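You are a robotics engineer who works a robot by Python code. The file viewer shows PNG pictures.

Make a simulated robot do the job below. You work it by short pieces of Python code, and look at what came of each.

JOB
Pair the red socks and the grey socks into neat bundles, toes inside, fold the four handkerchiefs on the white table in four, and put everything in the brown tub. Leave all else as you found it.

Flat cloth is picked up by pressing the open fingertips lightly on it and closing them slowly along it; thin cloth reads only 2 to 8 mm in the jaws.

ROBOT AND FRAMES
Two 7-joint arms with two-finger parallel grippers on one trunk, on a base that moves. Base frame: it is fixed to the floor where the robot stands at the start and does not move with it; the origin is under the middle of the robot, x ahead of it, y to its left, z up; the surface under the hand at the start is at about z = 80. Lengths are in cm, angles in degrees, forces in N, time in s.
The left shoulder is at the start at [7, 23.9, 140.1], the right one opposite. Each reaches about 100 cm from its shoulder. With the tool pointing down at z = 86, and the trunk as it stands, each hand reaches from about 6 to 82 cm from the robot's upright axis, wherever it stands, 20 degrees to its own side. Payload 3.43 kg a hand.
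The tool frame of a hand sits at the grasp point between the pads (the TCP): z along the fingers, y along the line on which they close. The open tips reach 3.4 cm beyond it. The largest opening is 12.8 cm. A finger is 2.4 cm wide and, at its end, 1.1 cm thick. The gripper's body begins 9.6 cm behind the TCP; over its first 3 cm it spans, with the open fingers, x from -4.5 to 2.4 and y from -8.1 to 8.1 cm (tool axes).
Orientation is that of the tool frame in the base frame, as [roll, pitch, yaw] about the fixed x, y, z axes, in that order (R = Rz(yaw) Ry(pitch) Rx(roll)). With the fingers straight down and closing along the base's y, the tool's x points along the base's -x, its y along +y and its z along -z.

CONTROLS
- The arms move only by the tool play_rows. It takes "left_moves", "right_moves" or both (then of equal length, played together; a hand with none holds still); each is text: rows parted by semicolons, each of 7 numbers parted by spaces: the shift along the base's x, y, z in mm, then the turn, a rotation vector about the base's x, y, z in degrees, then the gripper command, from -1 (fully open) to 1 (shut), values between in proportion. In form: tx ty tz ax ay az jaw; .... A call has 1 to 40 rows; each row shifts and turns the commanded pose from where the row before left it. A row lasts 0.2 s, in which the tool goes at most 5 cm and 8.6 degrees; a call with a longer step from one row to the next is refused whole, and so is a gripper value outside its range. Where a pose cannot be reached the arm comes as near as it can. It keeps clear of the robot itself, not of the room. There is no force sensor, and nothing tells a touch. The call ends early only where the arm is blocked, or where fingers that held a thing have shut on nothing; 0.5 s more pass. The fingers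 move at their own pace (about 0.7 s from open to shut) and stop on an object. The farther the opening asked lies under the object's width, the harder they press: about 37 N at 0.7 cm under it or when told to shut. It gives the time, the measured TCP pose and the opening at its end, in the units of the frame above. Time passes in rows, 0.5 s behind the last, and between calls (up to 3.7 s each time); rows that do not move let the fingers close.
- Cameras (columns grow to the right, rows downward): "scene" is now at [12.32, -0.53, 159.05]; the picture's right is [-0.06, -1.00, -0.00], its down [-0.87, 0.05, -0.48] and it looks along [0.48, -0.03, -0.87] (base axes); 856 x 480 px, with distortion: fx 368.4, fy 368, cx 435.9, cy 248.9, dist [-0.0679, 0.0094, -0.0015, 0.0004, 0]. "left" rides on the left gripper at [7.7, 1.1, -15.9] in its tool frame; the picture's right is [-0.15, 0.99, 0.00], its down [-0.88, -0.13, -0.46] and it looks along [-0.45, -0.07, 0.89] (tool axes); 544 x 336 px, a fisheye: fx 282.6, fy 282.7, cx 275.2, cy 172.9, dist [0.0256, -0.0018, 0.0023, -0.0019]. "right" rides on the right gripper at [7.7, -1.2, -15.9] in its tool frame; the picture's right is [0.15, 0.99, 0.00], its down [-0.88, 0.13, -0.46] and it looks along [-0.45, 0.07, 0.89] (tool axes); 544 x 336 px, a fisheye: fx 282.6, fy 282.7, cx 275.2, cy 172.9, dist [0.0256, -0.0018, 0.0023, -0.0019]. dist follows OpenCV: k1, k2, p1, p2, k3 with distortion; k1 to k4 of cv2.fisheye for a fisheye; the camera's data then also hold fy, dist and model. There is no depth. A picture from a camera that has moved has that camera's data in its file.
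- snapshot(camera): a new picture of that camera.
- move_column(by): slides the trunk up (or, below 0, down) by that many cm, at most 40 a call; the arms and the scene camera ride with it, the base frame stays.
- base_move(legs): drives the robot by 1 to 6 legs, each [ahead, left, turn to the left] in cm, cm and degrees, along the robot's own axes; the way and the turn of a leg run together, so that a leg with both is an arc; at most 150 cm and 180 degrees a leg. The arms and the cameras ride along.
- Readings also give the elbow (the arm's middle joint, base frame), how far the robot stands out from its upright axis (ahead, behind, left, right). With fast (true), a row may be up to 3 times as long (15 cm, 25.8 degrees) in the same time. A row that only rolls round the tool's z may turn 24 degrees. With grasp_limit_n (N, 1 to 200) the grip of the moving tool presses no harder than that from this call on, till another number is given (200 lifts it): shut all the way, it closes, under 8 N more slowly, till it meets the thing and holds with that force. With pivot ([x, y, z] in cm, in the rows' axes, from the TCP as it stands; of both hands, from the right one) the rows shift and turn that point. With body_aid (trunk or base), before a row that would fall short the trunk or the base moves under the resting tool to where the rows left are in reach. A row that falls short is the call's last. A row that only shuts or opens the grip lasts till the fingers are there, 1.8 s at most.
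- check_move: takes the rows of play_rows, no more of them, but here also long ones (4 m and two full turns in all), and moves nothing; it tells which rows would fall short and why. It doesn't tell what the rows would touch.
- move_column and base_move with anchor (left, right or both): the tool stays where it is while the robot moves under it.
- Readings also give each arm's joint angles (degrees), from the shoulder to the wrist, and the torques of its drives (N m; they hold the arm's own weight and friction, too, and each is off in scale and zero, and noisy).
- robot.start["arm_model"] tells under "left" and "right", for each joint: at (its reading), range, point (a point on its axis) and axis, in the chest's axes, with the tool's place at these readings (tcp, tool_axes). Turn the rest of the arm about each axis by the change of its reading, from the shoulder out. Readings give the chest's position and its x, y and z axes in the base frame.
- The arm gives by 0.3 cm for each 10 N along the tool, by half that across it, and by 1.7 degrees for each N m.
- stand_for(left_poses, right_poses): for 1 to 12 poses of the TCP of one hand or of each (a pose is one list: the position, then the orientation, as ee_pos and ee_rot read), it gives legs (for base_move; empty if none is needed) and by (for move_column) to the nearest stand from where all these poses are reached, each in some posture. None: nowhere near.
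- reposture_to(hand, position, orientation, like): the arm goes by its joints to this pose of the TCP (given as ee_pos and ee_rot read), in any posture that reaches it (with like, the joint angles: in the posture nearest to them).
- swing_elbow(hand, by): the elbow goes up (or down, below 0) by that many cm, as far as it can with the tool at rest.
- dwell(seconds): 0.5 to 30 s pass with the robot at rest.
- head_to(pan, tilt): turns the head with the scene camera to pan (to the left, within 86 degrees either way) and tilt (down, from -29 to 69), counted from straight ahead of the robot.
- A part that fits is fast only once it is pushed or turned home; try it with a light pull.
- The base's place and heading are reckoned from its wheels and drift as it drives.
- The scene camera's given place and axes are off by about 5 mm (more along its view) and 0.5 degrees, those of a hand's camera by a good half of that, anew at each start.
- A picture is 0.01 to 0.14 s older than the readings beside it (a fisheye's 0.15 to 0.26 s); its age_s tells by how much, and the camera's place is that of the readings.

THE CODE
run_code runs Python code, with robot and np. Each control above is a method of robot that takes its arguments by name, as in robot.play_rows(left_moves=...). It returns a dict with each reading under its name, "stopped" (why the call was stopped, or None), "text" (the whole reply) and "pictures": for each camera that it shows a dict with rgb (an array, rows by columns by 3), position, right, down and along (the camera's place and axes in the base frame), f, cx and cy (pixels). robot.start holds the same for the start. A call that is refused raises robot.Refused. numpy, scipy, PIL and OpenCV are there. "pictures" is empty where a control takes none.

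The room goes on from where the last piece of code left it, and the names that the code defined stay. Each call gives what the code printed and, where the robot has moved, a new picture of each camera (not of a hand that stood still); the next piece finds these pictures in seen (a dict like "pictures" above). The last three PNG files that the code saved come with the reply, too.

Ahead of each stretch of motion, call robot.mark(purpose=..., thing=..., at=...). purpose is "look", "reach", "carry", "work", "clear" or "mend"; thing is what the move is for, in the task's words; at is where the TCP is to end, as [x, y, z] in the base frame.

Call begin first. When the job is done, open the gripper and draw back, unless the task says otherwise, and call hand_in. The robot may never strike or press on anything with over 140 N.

Request:
begin()

```text
The code runs in /workdir/runs/start0.
t: 0.0
left_ee_pos: [60.53, 8.39, 104.56]
left_ee_rot: [179.9, -0.1, -179.9]
left_opening: 12.81
left_joint angles: [78.5, 25.1, -91.4, 95.8, 78.8, -84.9, 71.5]
left_joint torques: [26.88, 0.18, 9.24, 1.16, -0.01, -0.15, 0.1]
left_elbow: [46.4, 39.1, 132.0]
right_ee_pos: [41.32, -31.94, 99.49]
right_ee_rot: [-180.0, -0.1, -180.0]
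right_opening: 12.81
right_joint angles: [17.6, 48.7, -28.1, 130.8, 55.9, -110.9, 51.1]
right_joint torques: [12.09, 11.28, 5.9, 4.72, 0.06, -0.19, -0.01]
right_elbow: [18.7, -55.1, 113.0]
trunk travel left (down, up): [-88.1, 5.9]
robot x, y, heading: [-0.23, -0.02, 0.1]
stands out: [66.0, 30.0, 46.0, 64.0]
chest position: [0.51, -0.12, 140.1]
chest axes: [[1.0, 0.0, -0.0037], [0.0, 1.0, 0.0009], [0.0037, -0.0009, 1.0]]
head pan, tilt: [-3.3, 60.8]
at 0 s; pictures: scene, right, left
```

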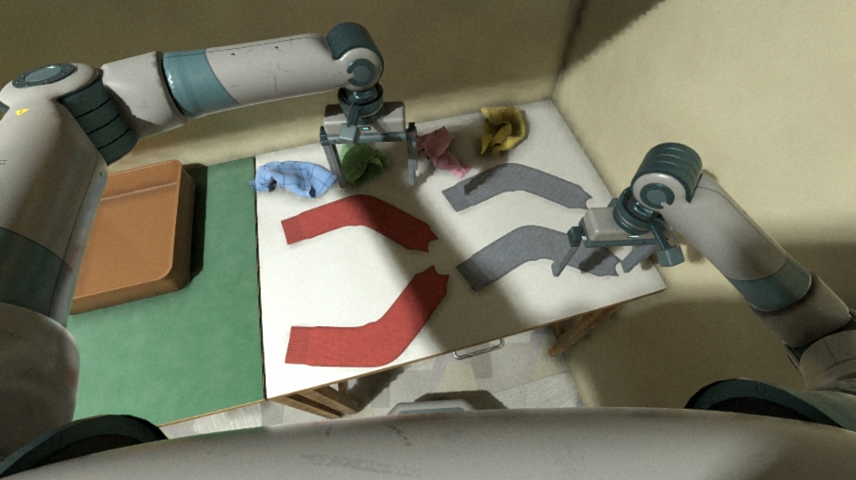

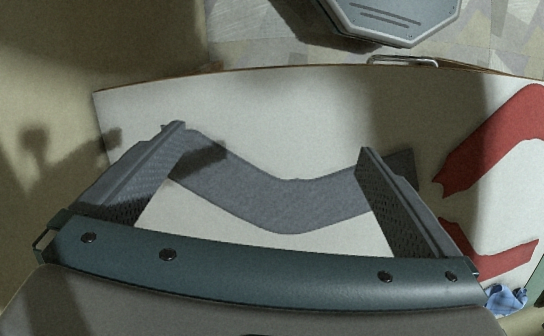

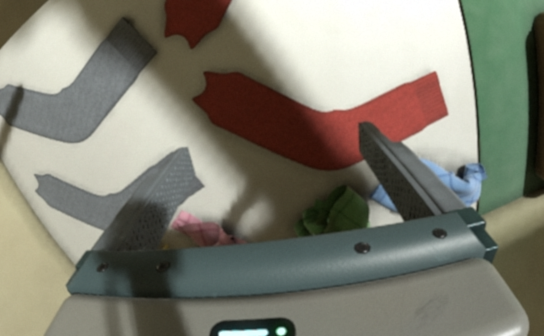

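```python
import numpy as np, cv2
from PIL import Image
print(robot.start.keys())
P=robot.start['pictures']
for k,v in P.items():
    print(k,{a:(b if a!='rgb' else b.shape) for a,b in v.items()})
im=Image.fromarray(P['scene']['rgb'])
im.crop((230,80,700,420)).resize((1410,1020),Image.LANCZOS).save('s0.png')
print(robot.start['arm_model'])
print(robot.start['text'])
```

```text
dict_keys(['stopped', 'text', 't', 'left_ee_pos', 'left_ee_rot', 'left_opening', 'left_joint angles', 'left_joint torques', 'left_elbow', 'right_ee_pos', 'right_ee_rot', 'right_opening', 'right_joint angles', 'right_joint torques', 'right_elbow', 'trunk travel left (down, up)', 'robot x, y, heading', 'stands out', 'chest position', 'chest axes', 'head pan, tilt', 'pictures', 'arm_model'])
scene {'position': array([ 12.32,  -0.53, 159.05]), 'right': array([-5.780e-02, -9.983e-01, -7.000e-04]), 'down': array([-0.8733,  0.0509, -0.4846]), 'along': array([ 0.4838, -0.0274, -0.8747]), 'f': 368.4, 'cx': 435.9, 'cy': 248.9, 'fy': 368.0, 'dist': array([-0.0679,  0.0094, -0.0015,  0.0004,  0.    ]), 'model': 'radial', 'age_s': 0.124, 'rgb': (480, 856, 3)}
right {'position': array([ 33.63, -33.1 , 115.37]), 'right': array([-0.1452,  0.9894,  0.0011]), 'down': array([0.881 , 0.1287, 0.4554]), 'along': array([ 0.4504,  0.0671, -0.8903]), 'f': 282.6, 'cx': 275.2, 'cy': 172.9, 'fy': 282.7, 'dist': array([ 0.0256, -0.0018,  0.0023, -0.0019]), 'model': 'fisheye', 'age_s': 0.189, 'rgb': (336, 544, 3)}
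left {'position': array([ 52.81,   9.51, 120.55]), 'right': array([0.1452, 0.9894, 0.002 ]), 'down': array([ 0.8808, -0.1302,  0.4554]), 'along': array([ 0.4507, -0.0644, -0.8904]), 'f': 282.6, 'cx': 275.2, 'cy': 172.9, 'fy': 282.7, 'dist': array([ 0.0256, -0.0018,  0.0023, -0.0019]), 'model': 'fisheye', 'age_s': 0.238, 'rgb': (336, 544, 3)}
{'left': {'at': [78.47, 25.08, -91.35, 95.81, 78.8, -84.9, 71.49], 'range': [[-66.0, 170.0], [-23.0, 147.0], [-147.0, 147.0], [2.0, 144.0], [-164.0, 164.0], [-115.0, 115.0], [-172.0, 172.0]], 'point': [[6.49, 16.45, 0.05], [6.49, 24.07, 0.04], [17.9, 29.51, -2.25], [45.88, 39.26, -7.94], [52.33, 30.17, -9.49], [59.63, 8.57, -11.48], [59.66, 8.57, -16.98]], 'axis': [[0.0, -1.0, 0.0009], [0.1963, 0.0009, 0.9805], [-0.8881, -0.4237, 0.1782], [-0.2061, 0.0205, -0.9783], [-0.3188, 0.9438, 0.087], [-0.9476, -0.3196, -0.0056], [-0.0059, -0.0001, 1.0]], 'slides': [False, False, False, False, False, False, False], 'tcp': [59.77, 8.57, -35.08], 'tool_axes': [[-1.0, -0.0023, -0.0059], [-0.0023, 1.0, 0.0], [0.0059, 0.0001, -1.0]]}, 'right': {'at': [17.64, 48.73, -28.15, 130.83, 55.93, -110.88, 51.09], 'range': [[-66.0, 170.0], [-23.0, 147.0], [-147.0, 147.0], [2.0, 144.0], [-164.0, 164.0], [-115.0, 115.0], [-172.0, 172.0]], 'point': [[6.49, -16.21, 0.07], [6.49, -23.82, 0.08], [9.09, -33.49, -7.98], [18.24, -55.03, -27.01], [27.07, -48.39, -24.84], [40.46, -31.74, -16.62], [40.49, -31.75, -22.12]], 'axis': [[0.0, -1.0, 0.0009], [-0.9519, -0.0003, -0.3065], [0.2022, -0.7521, -0.6273], [0.246, -0.581, 0.7759], [0.5851, 0.7272, 0.359], [0.7779, -0.6284, 0.0049], [0.0056, -0.0009, -1.0]], 'slides': [False, False, False, False, False, False, False], 'tcp': [40.59, -31.76, -40.22], 'tool_axes': [[-1.0, 0.0004, -0.0056], [0.0004, 1.0, -0.0009], [0.0056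, -0.0009, -1.0]]}}
t: 0.0
left_ee_pos: [60.53, 8.39, 104.56]
left_ee_rot: [179.9, -0.1, -179.9]
left_opening: 12.81
left_joint angles: [78.5, 25.1, -91.4, 95.8, 78.8, -84.9, 71.5]
left_joint torques: [26.88, 0.18, 9.24, 1.16, -0.01, -0.15, 0.1]
left_elbow: [46.4, 39.1, 132.0]
right_ee_pos: [41.32, -31.94, 99.49]
right_ee_rot: [-180.0, -0.1, -180.0]
right_opening: 12.81
right_joint angles: [17.6, 48.7, -28.1, 130.8, 55.9, -110.9, 51.1]
right_joint torques: [12.09, 11.28, 5.9, 4.72, 0.06, -0.19, -0.01]
right_elbow: [18.7, -55.1, 113.0]
trunk travel left (down, up): [-88.1, 5.9]
robot x, y, heading: [-0.23, -0.02, 0.1]
stands out: [66.0, 30.0, 46.0, 64.0]
chest position: [0.51, -0.12, 140.1]
chest axes: [[1.0, 0.0, -0.0037], [0.0, 1.0, 0.0009], [0.0037, -0.0009, 1.0]]
head pan, tilt: [-3.3, 60.8]
at 0 s; pictures: s0.png
```

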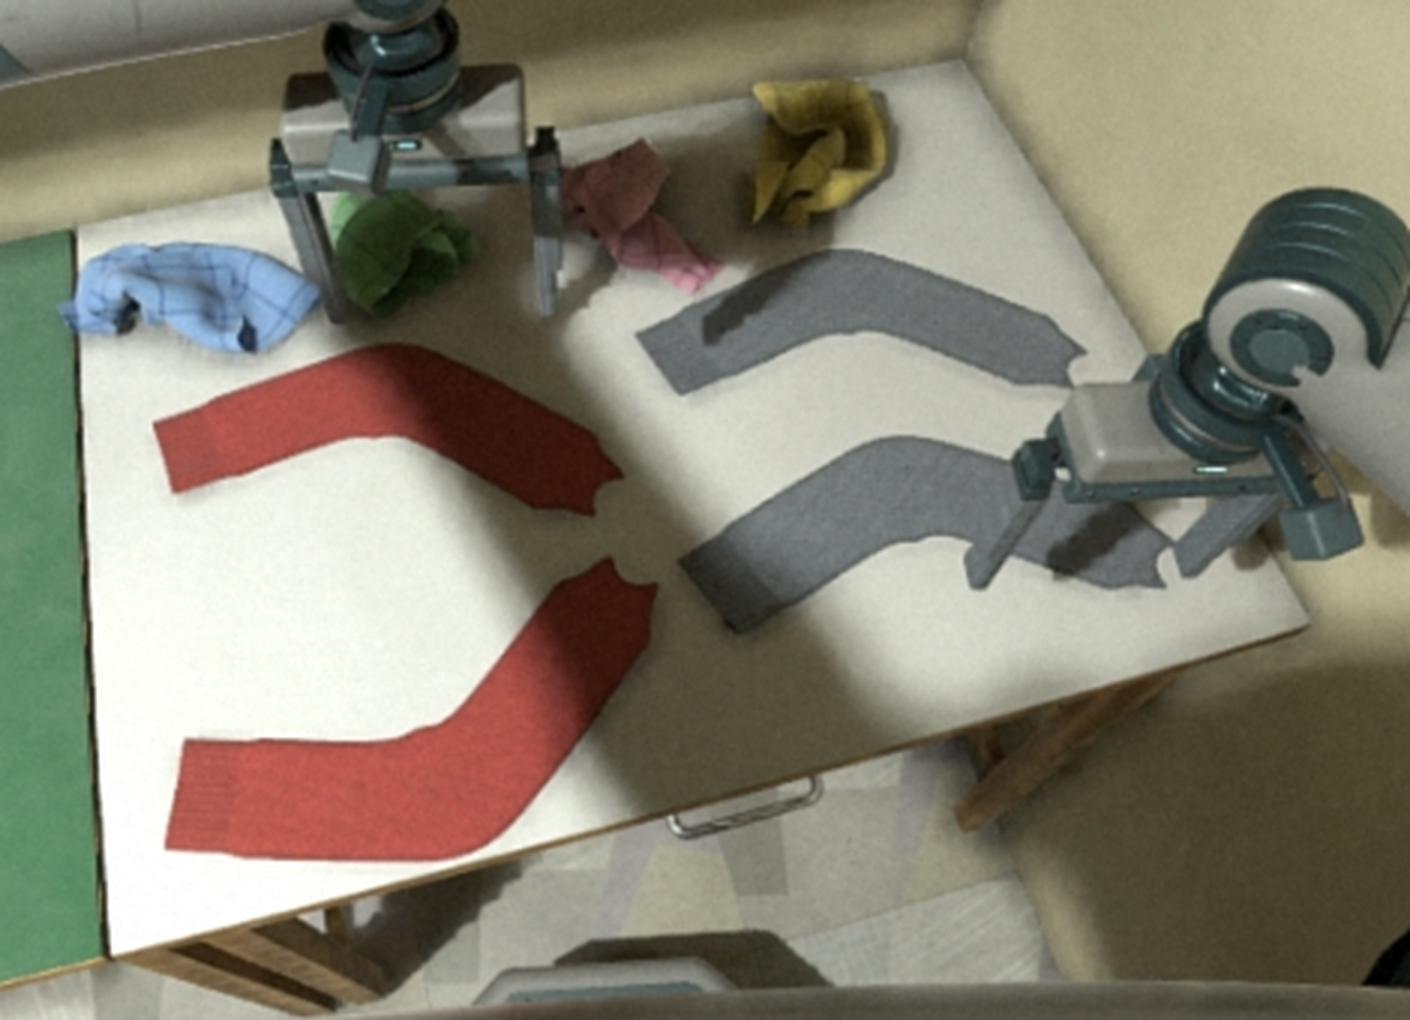

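```python
from scipy.spatial.transform import Rotation as Rot
def Kmat(c): return np.array([[c['f'],0,c['cx']],[0,c['fy'],c['cy']],[0,0,1.]])
def Rcam(c): return np.array([c['right'],c['down'],c['along']],float)
def proj(c,X):
    X=np.asarray(X,float).reshape(-1,3)
    Y=(X-np.array(c['position']))@Rcam(c).T
    z=np.maximum(Y[:,2],1e-3)
    a=Y[:,0]/z;b=Y[:,1]/z
    d=c['dist']
    r2=a*a+b*b
    if c['model']=='fisheye':
        r=np.sqrt(r2)+1e-12; th=np.arctan(r)
        td=th*(1+d[0]*th**2+d[1]*th**4+d[2]*th**6+d[3]*th**8)
        u=a*td/r;v=b*td/r
    else:
        k=1+d[0]*r2+d[1]*r2**2+d[4]*r2**3
        u=a*k+2*d[2]*a*b+d[3]*(r2+2*a*a); v=b*k+d[2]*(r2+2*b*b)+2*d[3]*a*b
    out=np.stack([c['f']*u+c['cx'],c['fy']*v+c['cy']],1)
    out[Y[:,2]<1e-2]=-1000
    return out
def ray(c,uv):
    uv=np.asarray(uv,float).reshape(-1,1,2)
    if c['model']=='fisheye':
        n=cv2.fisheye.undistortPoints(uv,Kmat(c),np.array(c['dist'],float))
    else:
        n=cv2.undistortPointsIter(uv,Kmat(c),np.array(c['dist'],float),None,None,(cv2.TERM_CRITERIA_COUNT,50,0))
    n=n.reshape(-1,2)
    d=np.c_[n,np.ones(len(n))]@Rcam(c)
    return d/np.linalg.norm(d,axis=1,keepdims=True)
def back(c,uv,z=80.):
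    d=ray(c,uv);p=np.array(c['position'])
    return p+d*((z-p[2])/d[:,2])[:,None]
def tri(obs):
    A=np.zeros((3,3));b=np.zeros(3)
    for c,uv in obs:
        d=ray(c,uv)[0];M=np.eye(3)-np.outer(d,d);A+=M;b+=M@np.array(c['position'])
    X=np.linalg.solve(A,b)
    return X,[np.round(proj(c,X)[0]-np.array(uv),1) for c,uv in obs]
def ortho(c,x0,x1,y0,y1,z=80.,s=10,grid=5,name=None,pts=None):
    H=int((x1-x0)*s);W=int((y1-y0)*s)
    xs=x1-(np.arange(H)+.5)/s; ys=y1-(np.arange(W)+.5)/s
    XX,YY=np.meshgrid(xs,ys,indexing='ij')
    uv=proj(c,np.stack([XX.ravel(),YY.ravel(),np.full(XX.size,z)],1)).astype(np.float32)
    im=cv2.remap(c['rgb'],uv[:,0].reshape(H,W),uv[:,1].reshape(H,W),cv2.INTER_CUBIC)
    raw=im.copy()
    if grid:
        ov=im.copy()
        for x in range(int(np.ceil(x0/grid)*grid),int(x1)+1,grid):
            r=int((x1-x)*s);cv2.line(ov,(0,r),(W,r),(0,255,255),1)
        for y in range(int(np.ceil(y0/grid)*grid),int(y1)+1,grid):
            q=int((y1-y)*s);cv2.line(ov,(q,0),(q,H),(0,255,255),1)
        im=cv2.addWeighted(im,.75,ov,.25,0)
        for x in range(int(np.ceil(x0/grid)*grid),int(x1)+1,grid):
            r=int((x1-x)*s);cv2.putText(im,str(x),(2,r-2),0,.42,(0,0,255),1)
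        for y in range(int(np.ceil(y0/grid)*grid),int(y1)+1,grid):
            q=int((y1-y)*s);cv2.putText(im,str(y),(q+2,12),0,.42,(0,0,255),1)
    if pts is not None:
        for p in pts: cv2.circle(im,(int((y1-p[1])*s),int((x1-p[0])*s)),4,(255,0,255),-1)
    if name: Image.fromarray(im).save(name)
    return raw
ortho(P['scene'],15,100,-65,85,s=9,name='o_s.png')
ortho(P['left'],15,100,-65,45,s=9,name='o_l.png')
ortho(P['right'],15,100,-65,45,s=9,name='o_r.png')
```

```text
at 0 s; pictures: o_s.png, o_l.png, o_r.png
```

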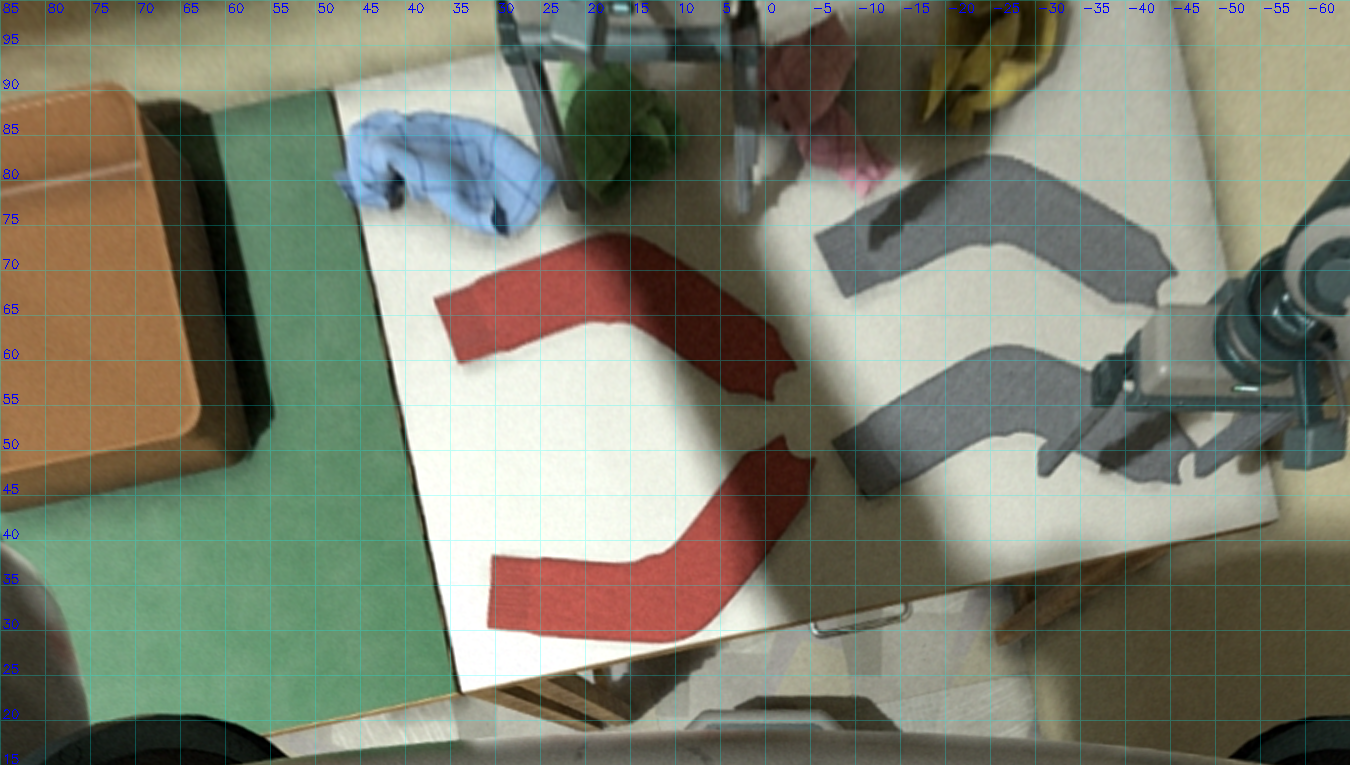

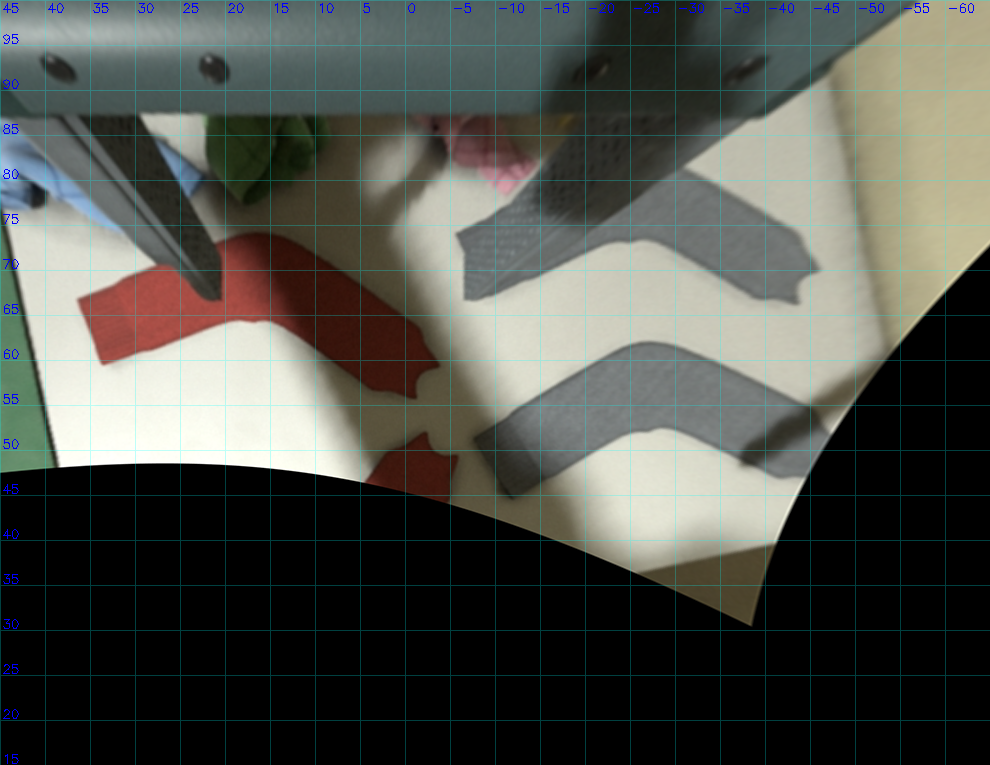

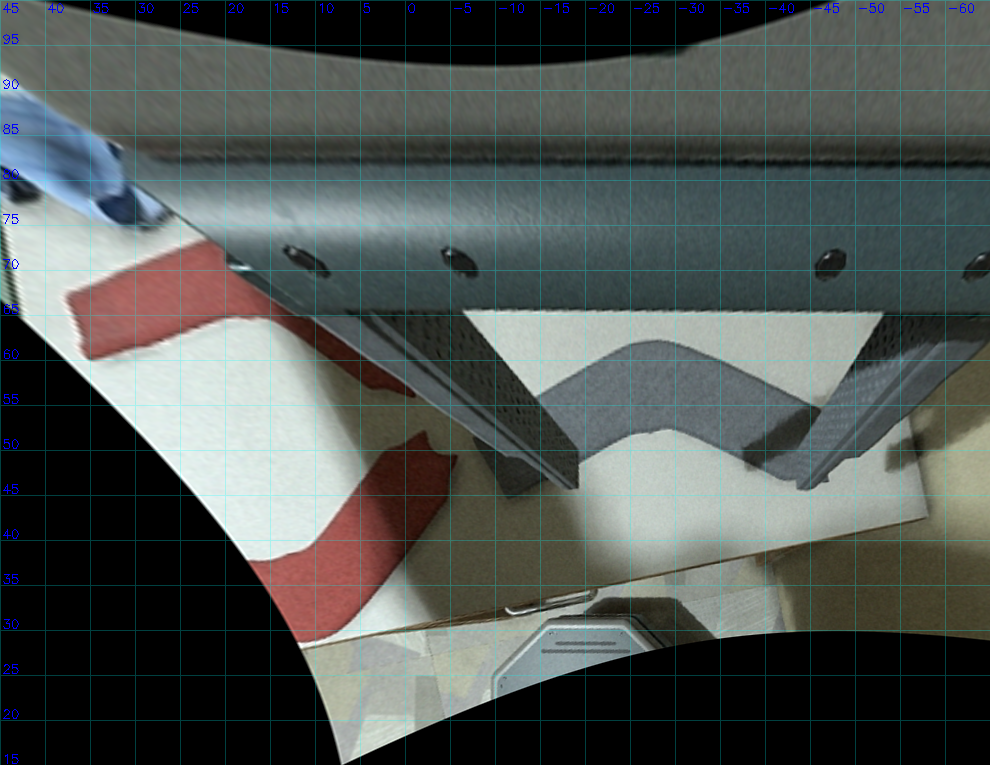

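```python
S0=P['scene']
robot.mark(purpose="look",thing="brown tub",at=[60.5,8.4,104.6])
r=robot.head_to(pan=30,tilt=55)
print(r['text'])
```

```text
t: 1.4
left_ee_pos: [60.56, 8.4, 104.57]
left_ee_rot: [179.8, -0.1, -179.9]
left_opening: 12.81
left_joint angles: [78.5, 25.0, -91.4, 95.7, 78.9, -85.0, 71.4]
left_joint torques: [26.89, 0.06, 9.34, 1.41, -0.09, -0.22, 0.13]
left_elbow: [46.4, 39.1, 132.0]
right_ee_pos: [41.34, -31.92, 99.48]
right_ee_rot: [179.9, -0.2, -180.0]
right_opening: 12.81
right_joint angles: [17.7, 48.7, -28.1, 130.8, 56.0, -110.9, 51.1]
right_joint torques: [11.93, 11.27, 5.89, 4.77, 0.09, -0.19, 0.01]
right_elbow: [18.7, -55.1, 113.0]
trunk travel left (down, up): [-88.1, 5.9]
robot x, y, heading: [-0.23, -0.02, 0.1]
stands out: [66.0, 30.0, 46.0, 64.0]
chest position: [0.51, -0.12, 140.1]
chest axes: [[1.0, 0.0, -0.0037], [0.0, 1.0, 0.0009], [0.0037, -0.0009, 1.0]]
head pan, tilt: [29.9, 54.9]
at 1 s; pictures: scene
```

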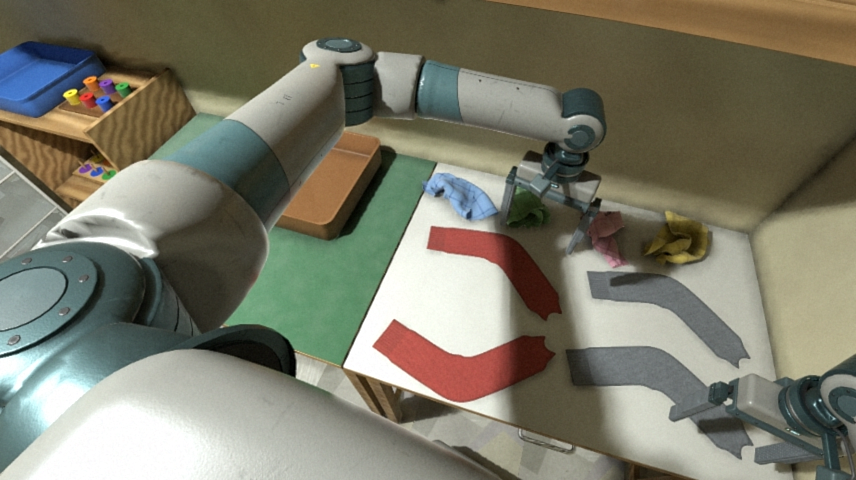

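```python
S1=seen['scene']
print({a:b for a,b in S1.items() if a!='rgb'})
Image.fromarray(S1['rgb']).crop((250,100,520,270)).resize((1350,850),Image.LANCZOS).save('a.png')
Image.fromarray(S0['rgb']).crop((40,130,290,330)).resize((1250,1000),Image.LANCZOS).save('b.png')
# table height by photo-consistency between the hand cameras and the scene camera
def feat(im):
    g=cv2.GaussianBlur(im.astype(np.float32),(0,0),1.5)
    return (g[...,0]-g[...,1])/(g.sum(2)+30)
for z in np.arange(78.5,81.6,.25):
    a=feat(ortho(P['left'],46,64,-6,12,z=z,s=10,grid=0));b=feat(ortho(P['right'],46,64,-6,12,z=z,s=10,grid=0));c=feat(ortho(S0,46,64,-6,12,z=z,s=10,grid=0))
    a2=feat(ortho(P['left'],55,66,-6,38,z=z,s=10,grid=0));c2=feat(ortho(S0,55,66,-6,38,z=z,s=10,grid=0))
    b3=feat(ortho(P['right'],28,53,-5,12,z=z,s=10,grid=0));c3=feat(ortho(S0,28,53,-5,12,z=z,s=10,grid=0))
    print(z,np.round([np.corrcoef(a[110:170].ravel(),b[110:170].ravel())[0,1],np.corrcoef(a2.ravel(),c2.ravel())[0,1],np.corrcoef(b3.ravel(),c3.ravel())[0,1]],4))
ortho(S1,15,115,-65,85,s=9,name='o_s.png')
```

```text
{'position': array([ 12.02,   3.56, 159.78]), 'right': array([ 0.4985, -0.8669, -0.0026]), 'down': array([-0.7114, -0.4074, -0.5726]), 'along': array([ 0.4954,  0.2873, -0.8198]), 'f': 368.4, 'cx': 435.9, 'cy': 248.9, 'fy': 368.0, 'dist': array([-0.0679,  0.0094, -0.0015,  0.0004,  0.    ]), 'model': 'radial', 'age_s': 0.107}
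78.5 [0.6086 0.9609 0.8178]
78.75 [0.6699 0.9699 0.8548]
79.0 [0.7343 0.9771 0.8903]
79.25 [0.801  0.982  0.9232]
79.5 [0.8695 0.9845 0.9516]
79.75 [0.9349 0.9844 0.9732]
80.0 [0.9834 0.9815 0.985 ]
80.25 [0.9918 0.9761 0.9854]
80.5 [0.9542 0.9683 0.9748]
80.75 [0.8962 0.9587 0.955 ]
81.0 [0.8363 0.9475 0.9286]
81.25 [0.7801 0.9352 0.8978]
81.5 [0.7289 0.9223 0.8644]
at 1 s; pictures: a.png, b.png, o_s.png
```

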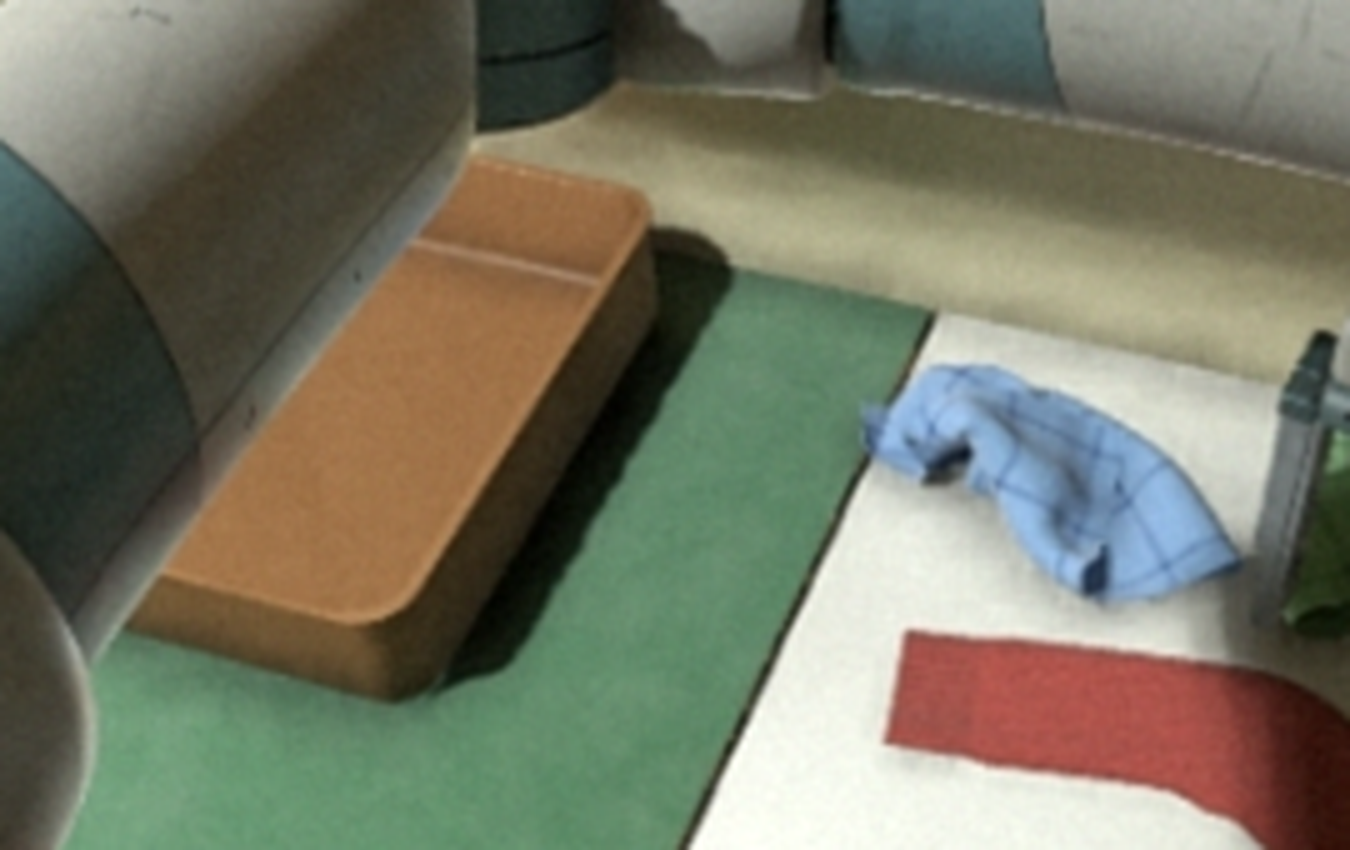

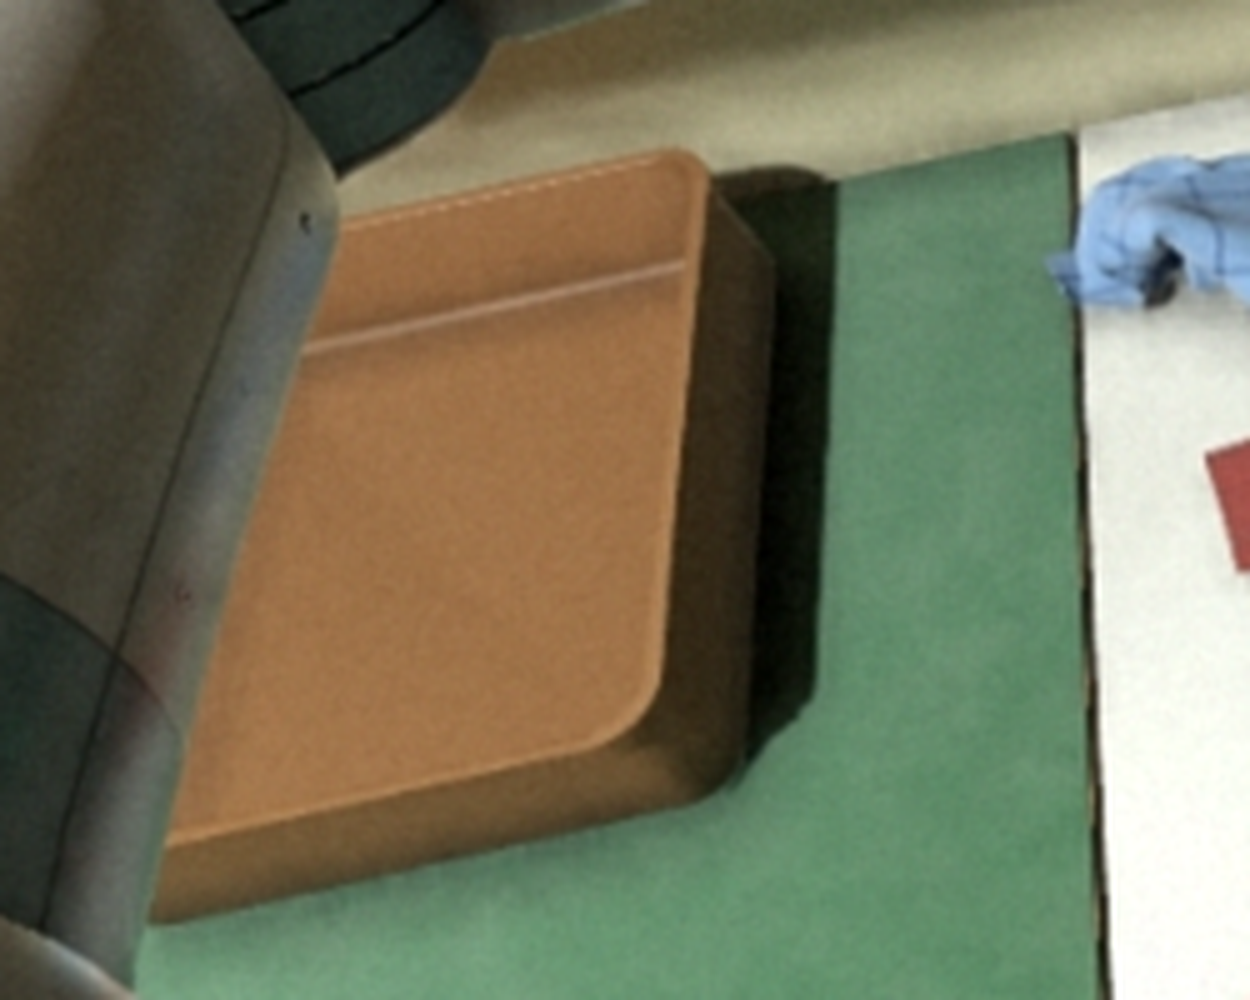

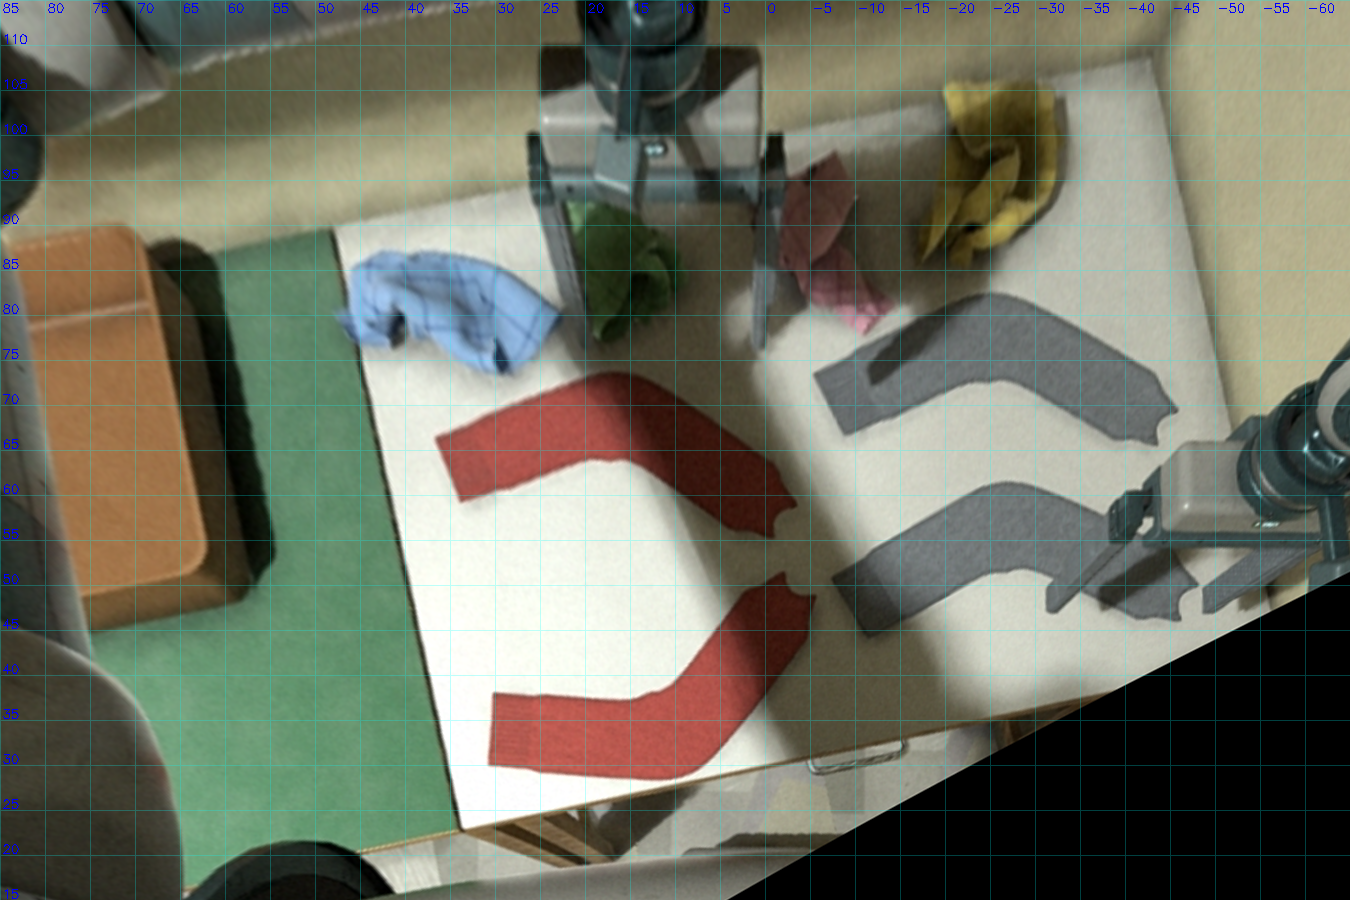

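```python
c=back(S0,[[265,398],[666,289],[550,99],[255,155]],80);print(c)
O=c[0].copy();O[2]=0
d=c[1]-c[0];th=np.arctan2(d[0],-d[1]);print('angle',np.degrees(th),np.degrees(np.arctan2(*(c[3]-c[0])[[1,0]])))
U=np.array([np.cos(th),np.sin(th),0]);V=np.array([-np.sin(th),np.cos(th),0])
def tf(X):
    X=np.asarray(X,float).reshape(-1,3)-O
    return np.round(np.c_[X@U,X@V,X[:,2]],1)
print(tf(c),tf([0,0,0]),tf(robot.start['right_elbow']))
Image.fromarray(S0['rgb']).crop((480,270,720,430)).resize((1200,800),Image.LANCZOS).save('a.png')
Image.fromarray(P['right']['rgb']).resize((1360,840),Image.LANCZOS).save('b.png')
print('floor line',tf(back(S0,[[566,362],[585,400]],0)), tf(back(P['right'],[[207,20],[210,55]],0)))
def onplane(c,uv,n,p0):
    d=ray(c,uv);p=np.array(c['position']);return p+d*(((p0-p)@n)/(d@n))[:,None]
print('ledge',tf(onplane(S1,[[560,15],[700,40],[850,66]],U,O+U*69)))
print(robot.check_move(left_moves="150 0 -200 0 0 0 -1")['text'])
```

```text
[[ 23.11734669  33.99319298  80.        ]
 [ 41.93734263 -56.84118238  80.        ]
 [109.22447282 -43.0287589   80.        ]
 [ 90.46573483  48.04631354  80.        ]]
angle 11.705504539064098 11.786393669088937
[[  0.    0.   80. ]
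 [ -0.  -92.8  80. ]
 [ 68.7 -92.9  80. ]
 [ 68.8   0.1  80. ]] [[-29.5 -28.6   0. ]] [[-22.4 -86.3 113. ]]
floor line [[ -0.3 -93.7   0. ]
 [-16.8 -94.9   0. ]] [[-13.3 -94.    0. ]
 [  1.  -94.2   0. ]]
ledge [[ 69.  -26.3 126.9]
 [ 69.  -54.2 126.6]
 [ 69.  -81.9 127.2]]
left hand would fall short: row 1 (row 1: the arm is stretched; short by 0.3 cm and 0.0 degrees; the last pose is in reach with the trunk moved by -5.0 cm; with body_aid the robot looks for a place from which the rows are in reach)
at 1 s; pictures: scene, a.png, b.png
```

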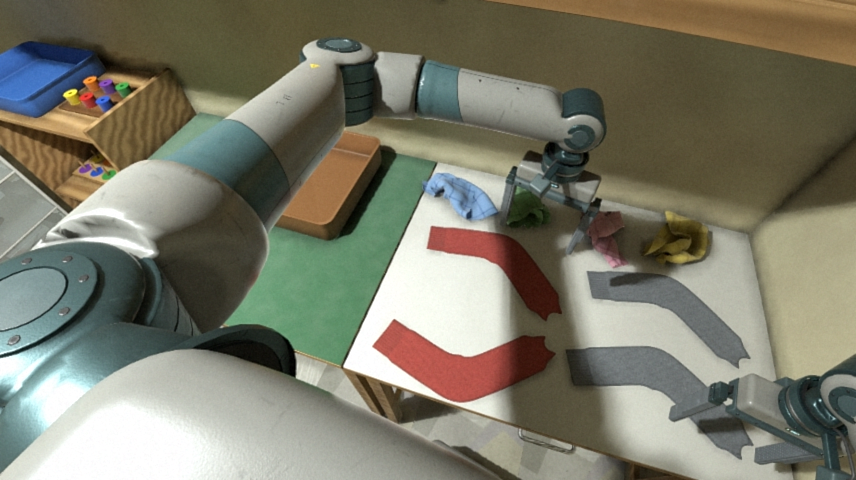

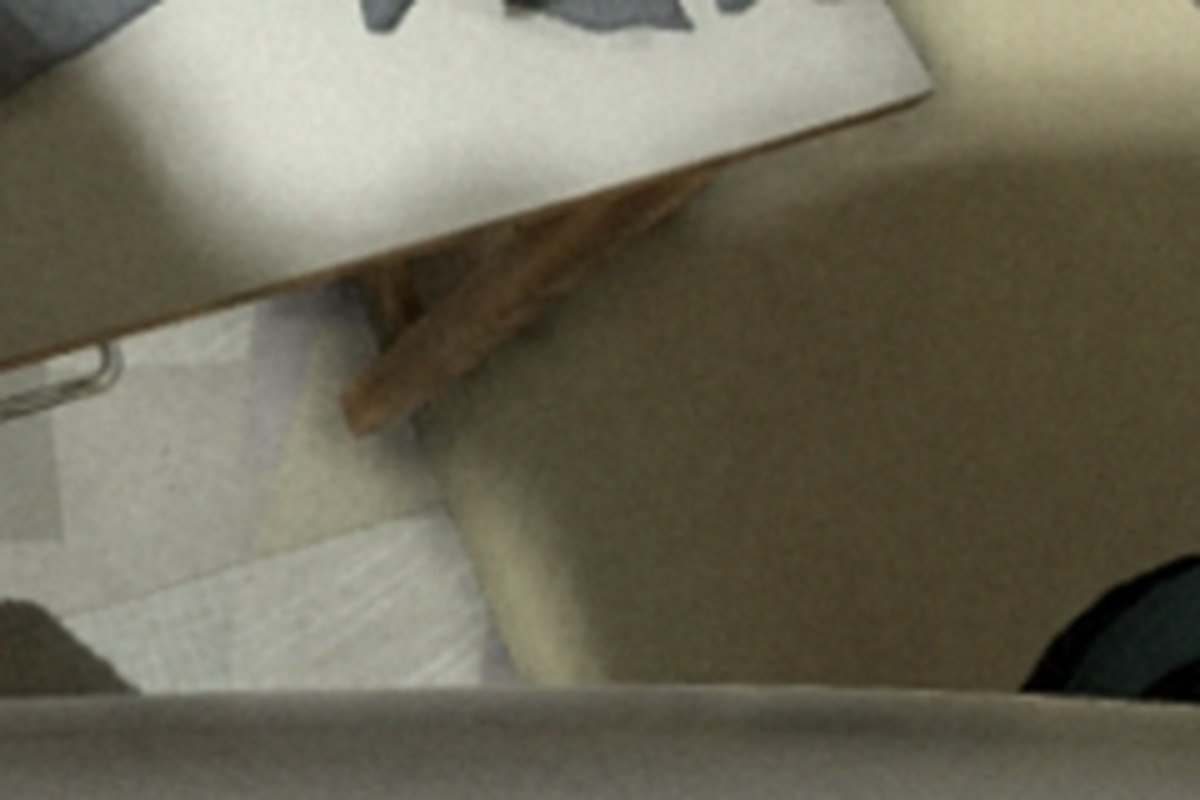

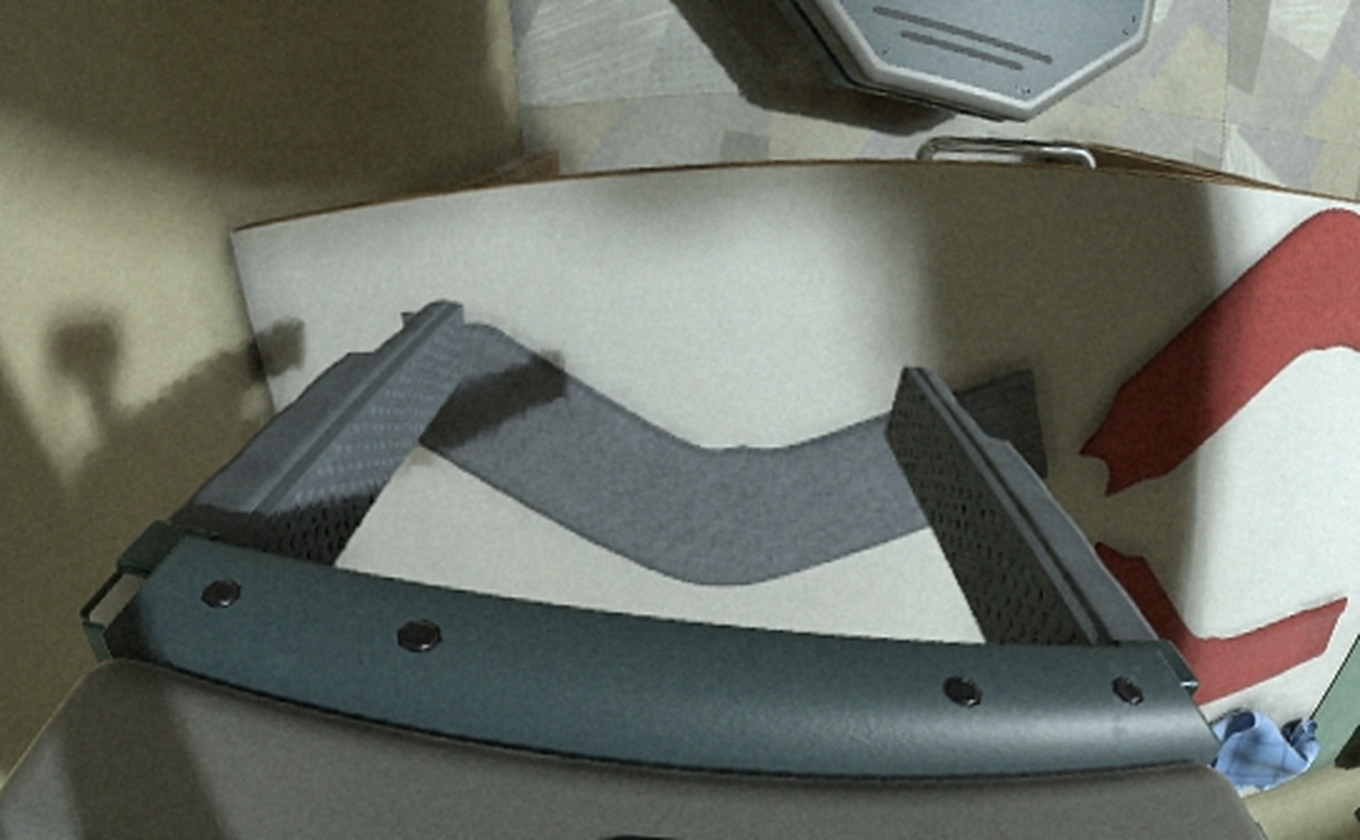

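```python
RT=np.array([U,V,[0,0,1.]])   # base -> table
def b2t(p): return (np.asarray(p,float)-O)@RT.T
def t2b(p): return np.asarray(p,float)@RT+O
def camT(c):
    d=dict(c);d['position']=b2t(c['position'])
    for k in('right','down','along'): d[k]=RT@np.array(c[k])
    return d
print('leg foot',tf(back(S1,[[395,421]],0)),tf(back(S0,[[553,355]],0)))
for z in (20,30):
  print('base',z,np.round(back(P['right'],np.array([[1030,120],[875,85],[1150,45],[800,10]])/2.5,z),1), np.round(back(S0,[[390,408],[400,402],[465,399],[478,405]],z),1))
def fk(hand,q,st):
    m=robot.start['arm_model'][hand]
    pts=np.array(m['point']+[m['tcp']],float);ax=np.array(m['axis'],float);T=np.array(m['tool_axes'],float)
    for i in range(7):
        Rm=Rot.from_rotvec(ax[i]/np.linalg.norm(ax[i])*np.radians(q[i]-m['at'][i])).as_matrix()
        pts[i+1:]=(pts[i+1:]-pts[i])@Rm.T+pts[i];ax[i+1:]=ax[i+1:]@Rm.T;T=T@Rm.T
    C=np.array(st['chest axes']);return pts@C+np.array(st['chest position']),T@C
for h in('left','right'):
    p,T=fk(h,r[h+'_joint angles'],r);print(np.round(p,1),np.linalg.norm(p[3]-p[1]),np.linalg.norm(p[5]-p[3]),np.linalg.norm(p[7]-p[5]))
ortho(camT(S0),-5,72,-97,5,s=14,name='o_s.png')
```

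```text
leg foot [[ 3.  -3.1  0. ]] [[  4.  -89.4   0. ]]
base 20 [[ 26.7  14.1  20. ]
 [ 27.6  -9.   20. ]
 [  9.9  31.2  20. ]
 [ 19.8 -20.5  20. ]] [[ 26.1  15.   20. ]
 [ 27.9  11.4  20. ]
 [ 27.6 -11.7  20. ]
 [ 25.3 -16.1  20. ]]
base 30 [[ 27.5   9.1  30. ]
 [ 28.2 -11.6  30. ]
 [ 12.4  24.4  30. ]
 [ 21.3 -21.9  30. ]] [[ 25.1  13.9  30. ]
 [ 26.8  10.6  30. ]
 [ 26.5 -10.9  30. ]
 [ 24.4 -15.   30. ]]
[[  7.   16.3 140.1]
 [  7.   23.9 140.1]
 [ 18.4  29.4 137.8]
 [ 46.4  39.1 132. ]
 [ 52.8  30.  130.5]
 [ 60.1   8.4 128.4]
 [ 60.1   8.4 122.9]
 [ 60.1   8.5 104.8]] 42.96518361392723 33.81533044019552 23.60058635198125
[[  7.  -16.3 140.1]
 [  7.  -23.9 140.1]
 [  9.6 -33.6 132.1]
 [ 18.7 -55.1 113. ]
 [ 27.5 -48.5 115.1]
 [ 40.9 -31.9 123.3]
 [ 41.  -31.9 117.8]
 [ 41.  -31.8  99.7]] 42.96522435386648 33.82469399813236 23.60053762413783
at 1 s; pictures: o_s.png
```

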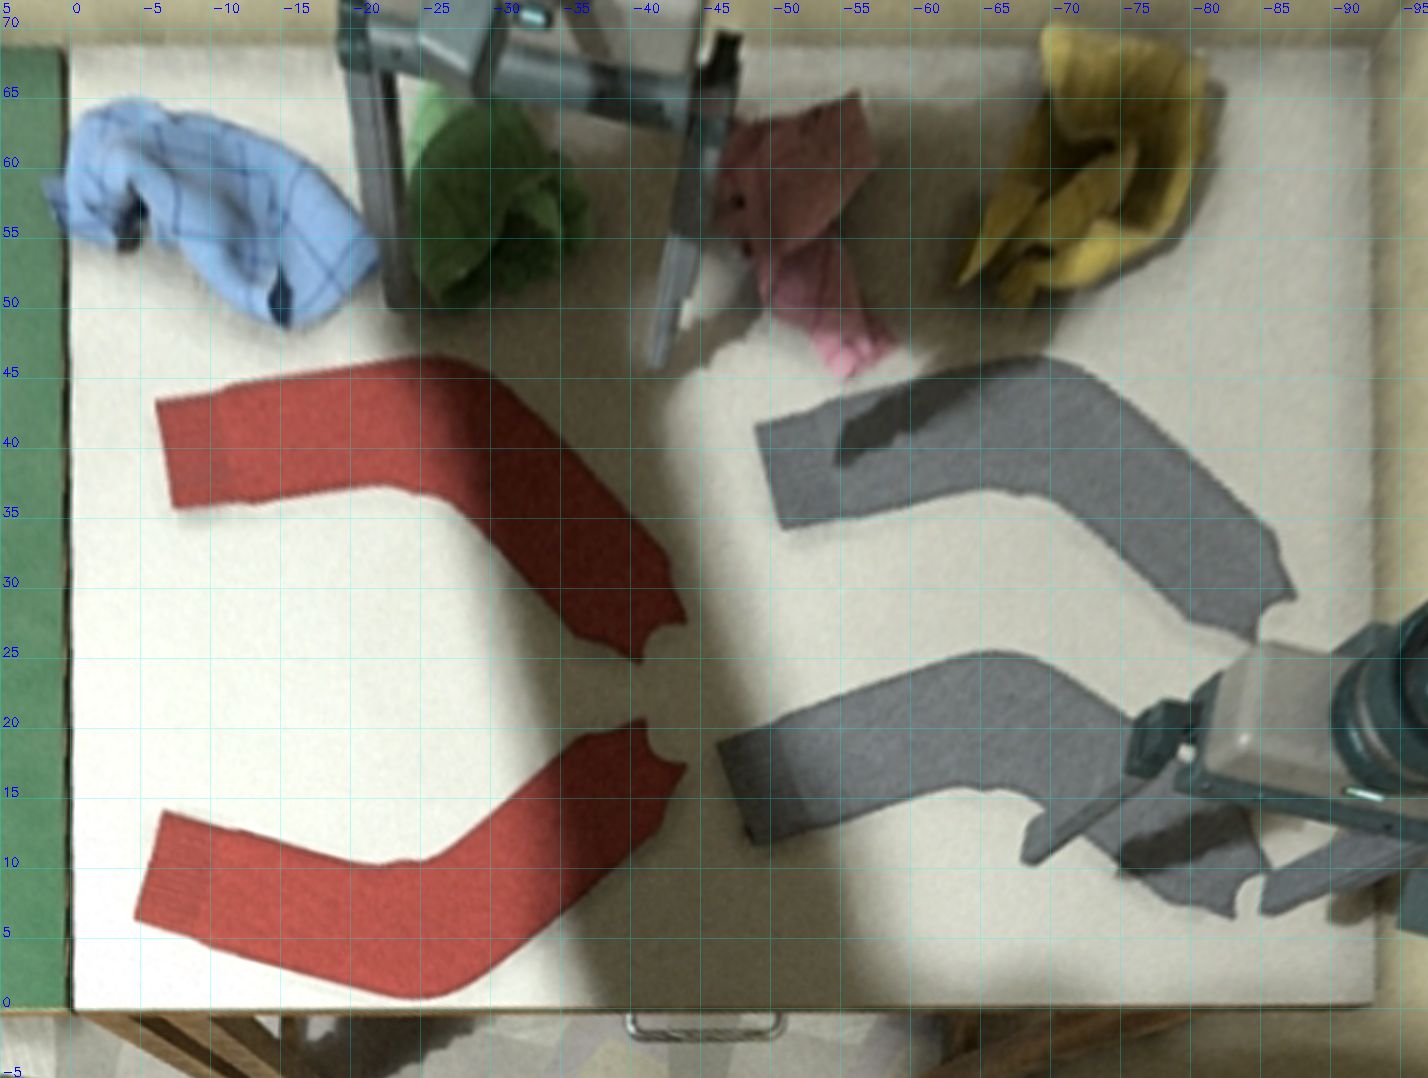

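```python
from scipy.interpolate import PchipInterpolator, CubicHermiteSpline
from scipy.spatial.transform import Slerp
R0=np.diag([-1.,1,-1])
def ori(psi,tilt=0,toward=0):
    "table frame: psi=0 closes along v, camera on the robot's side; fingers lean by tilt toward azimuth 'toward'"
    a=np.radians(toward)
    return Rot.from_rotvec(np.radians(tilt)*np.array([np.sin(a),-np.cos(a),0])).as_matrix()@Rot.from_euler('z',psi,degrees=True).as_matrix()@R0
TIP=3.4
ST=r; GAP={'left':12.8,'right':12.8}
def cur(h):
    R=RT@Rot.from_euler('xyz',ST[h+'_ee_rot'],degrees=True).as_matrix()
    return b2t(ST[h+'_ee_pos'])+R[:,2]*TIP,R
def K(p,R=None,g=None): return (None if p is None else np.array(p,float),R,g)   # p = fingertip point, table frame
def tcpb(k): return [round(float(x),1) for x in t2b(k[0]-k[1][:,2]*TIP)]
def build(keys,fast=False):
    hands=[h for h in('left','right') if any(h[0].upper() in k for k in keys)]
    seq={}
    for h in hands:
        p,R=cur(h);g=GAP[h];s=[(p,R,g)]
        for k in keys:
            if h[0].upper() in k:
                a=k[h[0].upper()]
                p=a[0] if a[0] is not None else p;R=a[1] if a[1] is not None else R;g=a[2] if a[2] is not None else g
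            s.append((p,R,g))
        seq[h]=s
    mul=3 if fast else 1
    n=[]
    for i,k in enumerate(keys):
        m=k.get('n',1)
        for h in hands:
            a,b=seq[h][i],seq[h][i+1]
            ang=np.degrees(Rot.from_matrix(b[1]@a[1].T).magnitude())
            m=max(m,int(np.ceil(np.linalg.norm(b[0]-a[0])/k.get('v',4*mul)-.05)),int(np.ceil(ang/(8.2*mul))))
        n.append(m)
    for it in range(200):
        T=np.r_[0,np.cumsum(n)];ts=np.arange(T[-1]+1);out={};bad=None
        for h in hands:
            Pp=np.array([s[0] for s in seq[h]])
            if len(T)>2:
                d=PchipInterpolator(T,Pp).derivative()(T)
            else: d=np.tile((Pp[1]-Pp[0])/T[1],(2,1))
            d[0]=(Pp[1]-Pp[0])/n[0]*.7;d[-1]=(Pp[-1]-Pp[-2])/n[-1]*.5
            pp=CubicHermiteSpline(T,Pp,d)(ts)
            RR=Slerp(T,Rot.from_matrix([s[1] for s in seq[h]]))(ts).as_matrix()
            gg=np.interp(ts,T,[s[2] for s in seq[h]])
            for i,k in enumerate(keys):
                if k.get('snap'): gg[T[i]+1:T[i+1]+1]=seq[h][i+1][2]
            tc=t2b(pp-RR[:,:,2]*TIP);Rb=RT.T@RR
            dp=np.diff(tc,axis=0);dr=np.degrees(Rot.from_matrix(Rb[1:]@Rb[:-1].transpose(0,2,1)).as_rotvec())
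            w=np.where((np.linalg.norm(dp,axis=1)>4.95*mul)|(np.linalg.norm(dr,axis=1)>8.5*mul))[0]
            if len(w): bad=np.searchsorted(T,w[0],side='right')-1
            out[h]=np.c_[dp*10,dr,np.clip(1-2*gg[1:]/12.8,-1,1)]
        if bad is None: break
        n[bad]+=1
    return out,{h:seq[h][-1] for h in hands}
def txt(a): return '; '.join(' '.join('%.3f'%x for x in row) for row in a)
def show(st=None):
    st=st or ST
    for h in('left','right'):
        p,R=cur(h)
        print(h,'tip',np.round(p,2),'fingers',np.round(R[:,2],2),'open',st[h+'_opening'],'elbow',np.round(b2t(st[h+'_elbow']),0),'q',np.round(st[h+'_joint angles']).astype(int).tolist(),'tq',st[h+'_joint torques'][:4])
    print('t',st['t'],'chest z',st['chest position'][2],'stopped:',st['stopped'])
def chk(keys,fast=False):
    out,_=build(keys,fast);N=len(next(iter(out.values())))
    if N>40:
        m=int(np.ceil(N/40));o2={}
        for h,a in out.items():
            rows=[]
            for i in range(0,N,m):
                b=a[i:i+m];Rr=Rot.identity()
                for x in b: Rr=Rot.from_rotvec(np.radians(x[3:6]))*Rr
                rows.append(np.r_[b[:,:3].sum(0),np.degrees(Rr.as_rotvec()),b[-1,6]])
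            o2[h]=np.array(rows)
        out=o2
    t=robot.check_move(**{h+'_moves':txt(a) for h,a in out.items()})['text']
    print(N,'rows:',t);return 'short' not in t
def go(keys,purpose=None,thing=None,fast=False,quiet=False,**kw):
    global ST
    out,end=build(keys,fast);N=len(next(iter(out.values())))
    if purpose:
        hh=kw.pop('who',None) or list(end)[0]
        robot.mark(purpose=purpose,thing=thing,at=tcpb(end[hh]))
    if fast: kw['fast']=True
    for i in range(0,N,40):
        ST=robot.play_rows(**{h+'_moves':txt(a[i:i+40]) for h,a in out.items()},**kw)
        for h,a in out.items(): GAP[h]=(1-a[min(i+39,N-1),6])*6.4
        if ST['stopped']: print('STOPPED',ST['text']);break
    for h in end:
        p,R=cur(h);e=p-end[h][0];ea=np.degrees(Rot.from_matrix(R@end[h][1].T).magnitude())
        if not quiet or np.linalg.norm(e)>.6 or ea>2: print(h,'err',np.round(e,2),round(ea,1))
    if not quiet: show()
    return not ST['stopped']
def snap(c):
    s=robot.snapshot(camera=c);return camT(s['pictures'][c])
robot.mark(purpose="reach",thing="red socks",at=[58.9,16.2,104.6])
ST=robot.base_move(legs=[[-1.6,7.8,0]])
ST=robot.head_to(pan=-3,tilt=59)
show();print(ST['robot x, y, heading'])
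sc=snap('scene')
ortho(sc,-5,72,-97,5,s=14,name='o_s.png')
```

```text
left tip [ 31.52 -24.62 101.17] fingers [-0.  0. -1.] open 12.81 elbow [ 24.   8. 132.] q [78, 25, -91, 96, 79, -85, 71] tq [26.61, 0.46, 9.66, 1.32]
right tip [  4.5  -60.19  96.08] fingers [-0.  0. -1.] open 12.81 elbow [-22. -78. 113.] q [18, 49, -28, 131, 56, -111, 51] tq [12.02, 11.48, 5.79, 4.55]
t 4.7 chest z 140.1 stopped: None
[-1.12, 7.98, -0.3]
at 5 s; pictures: scene, right, left, o_s.png
```

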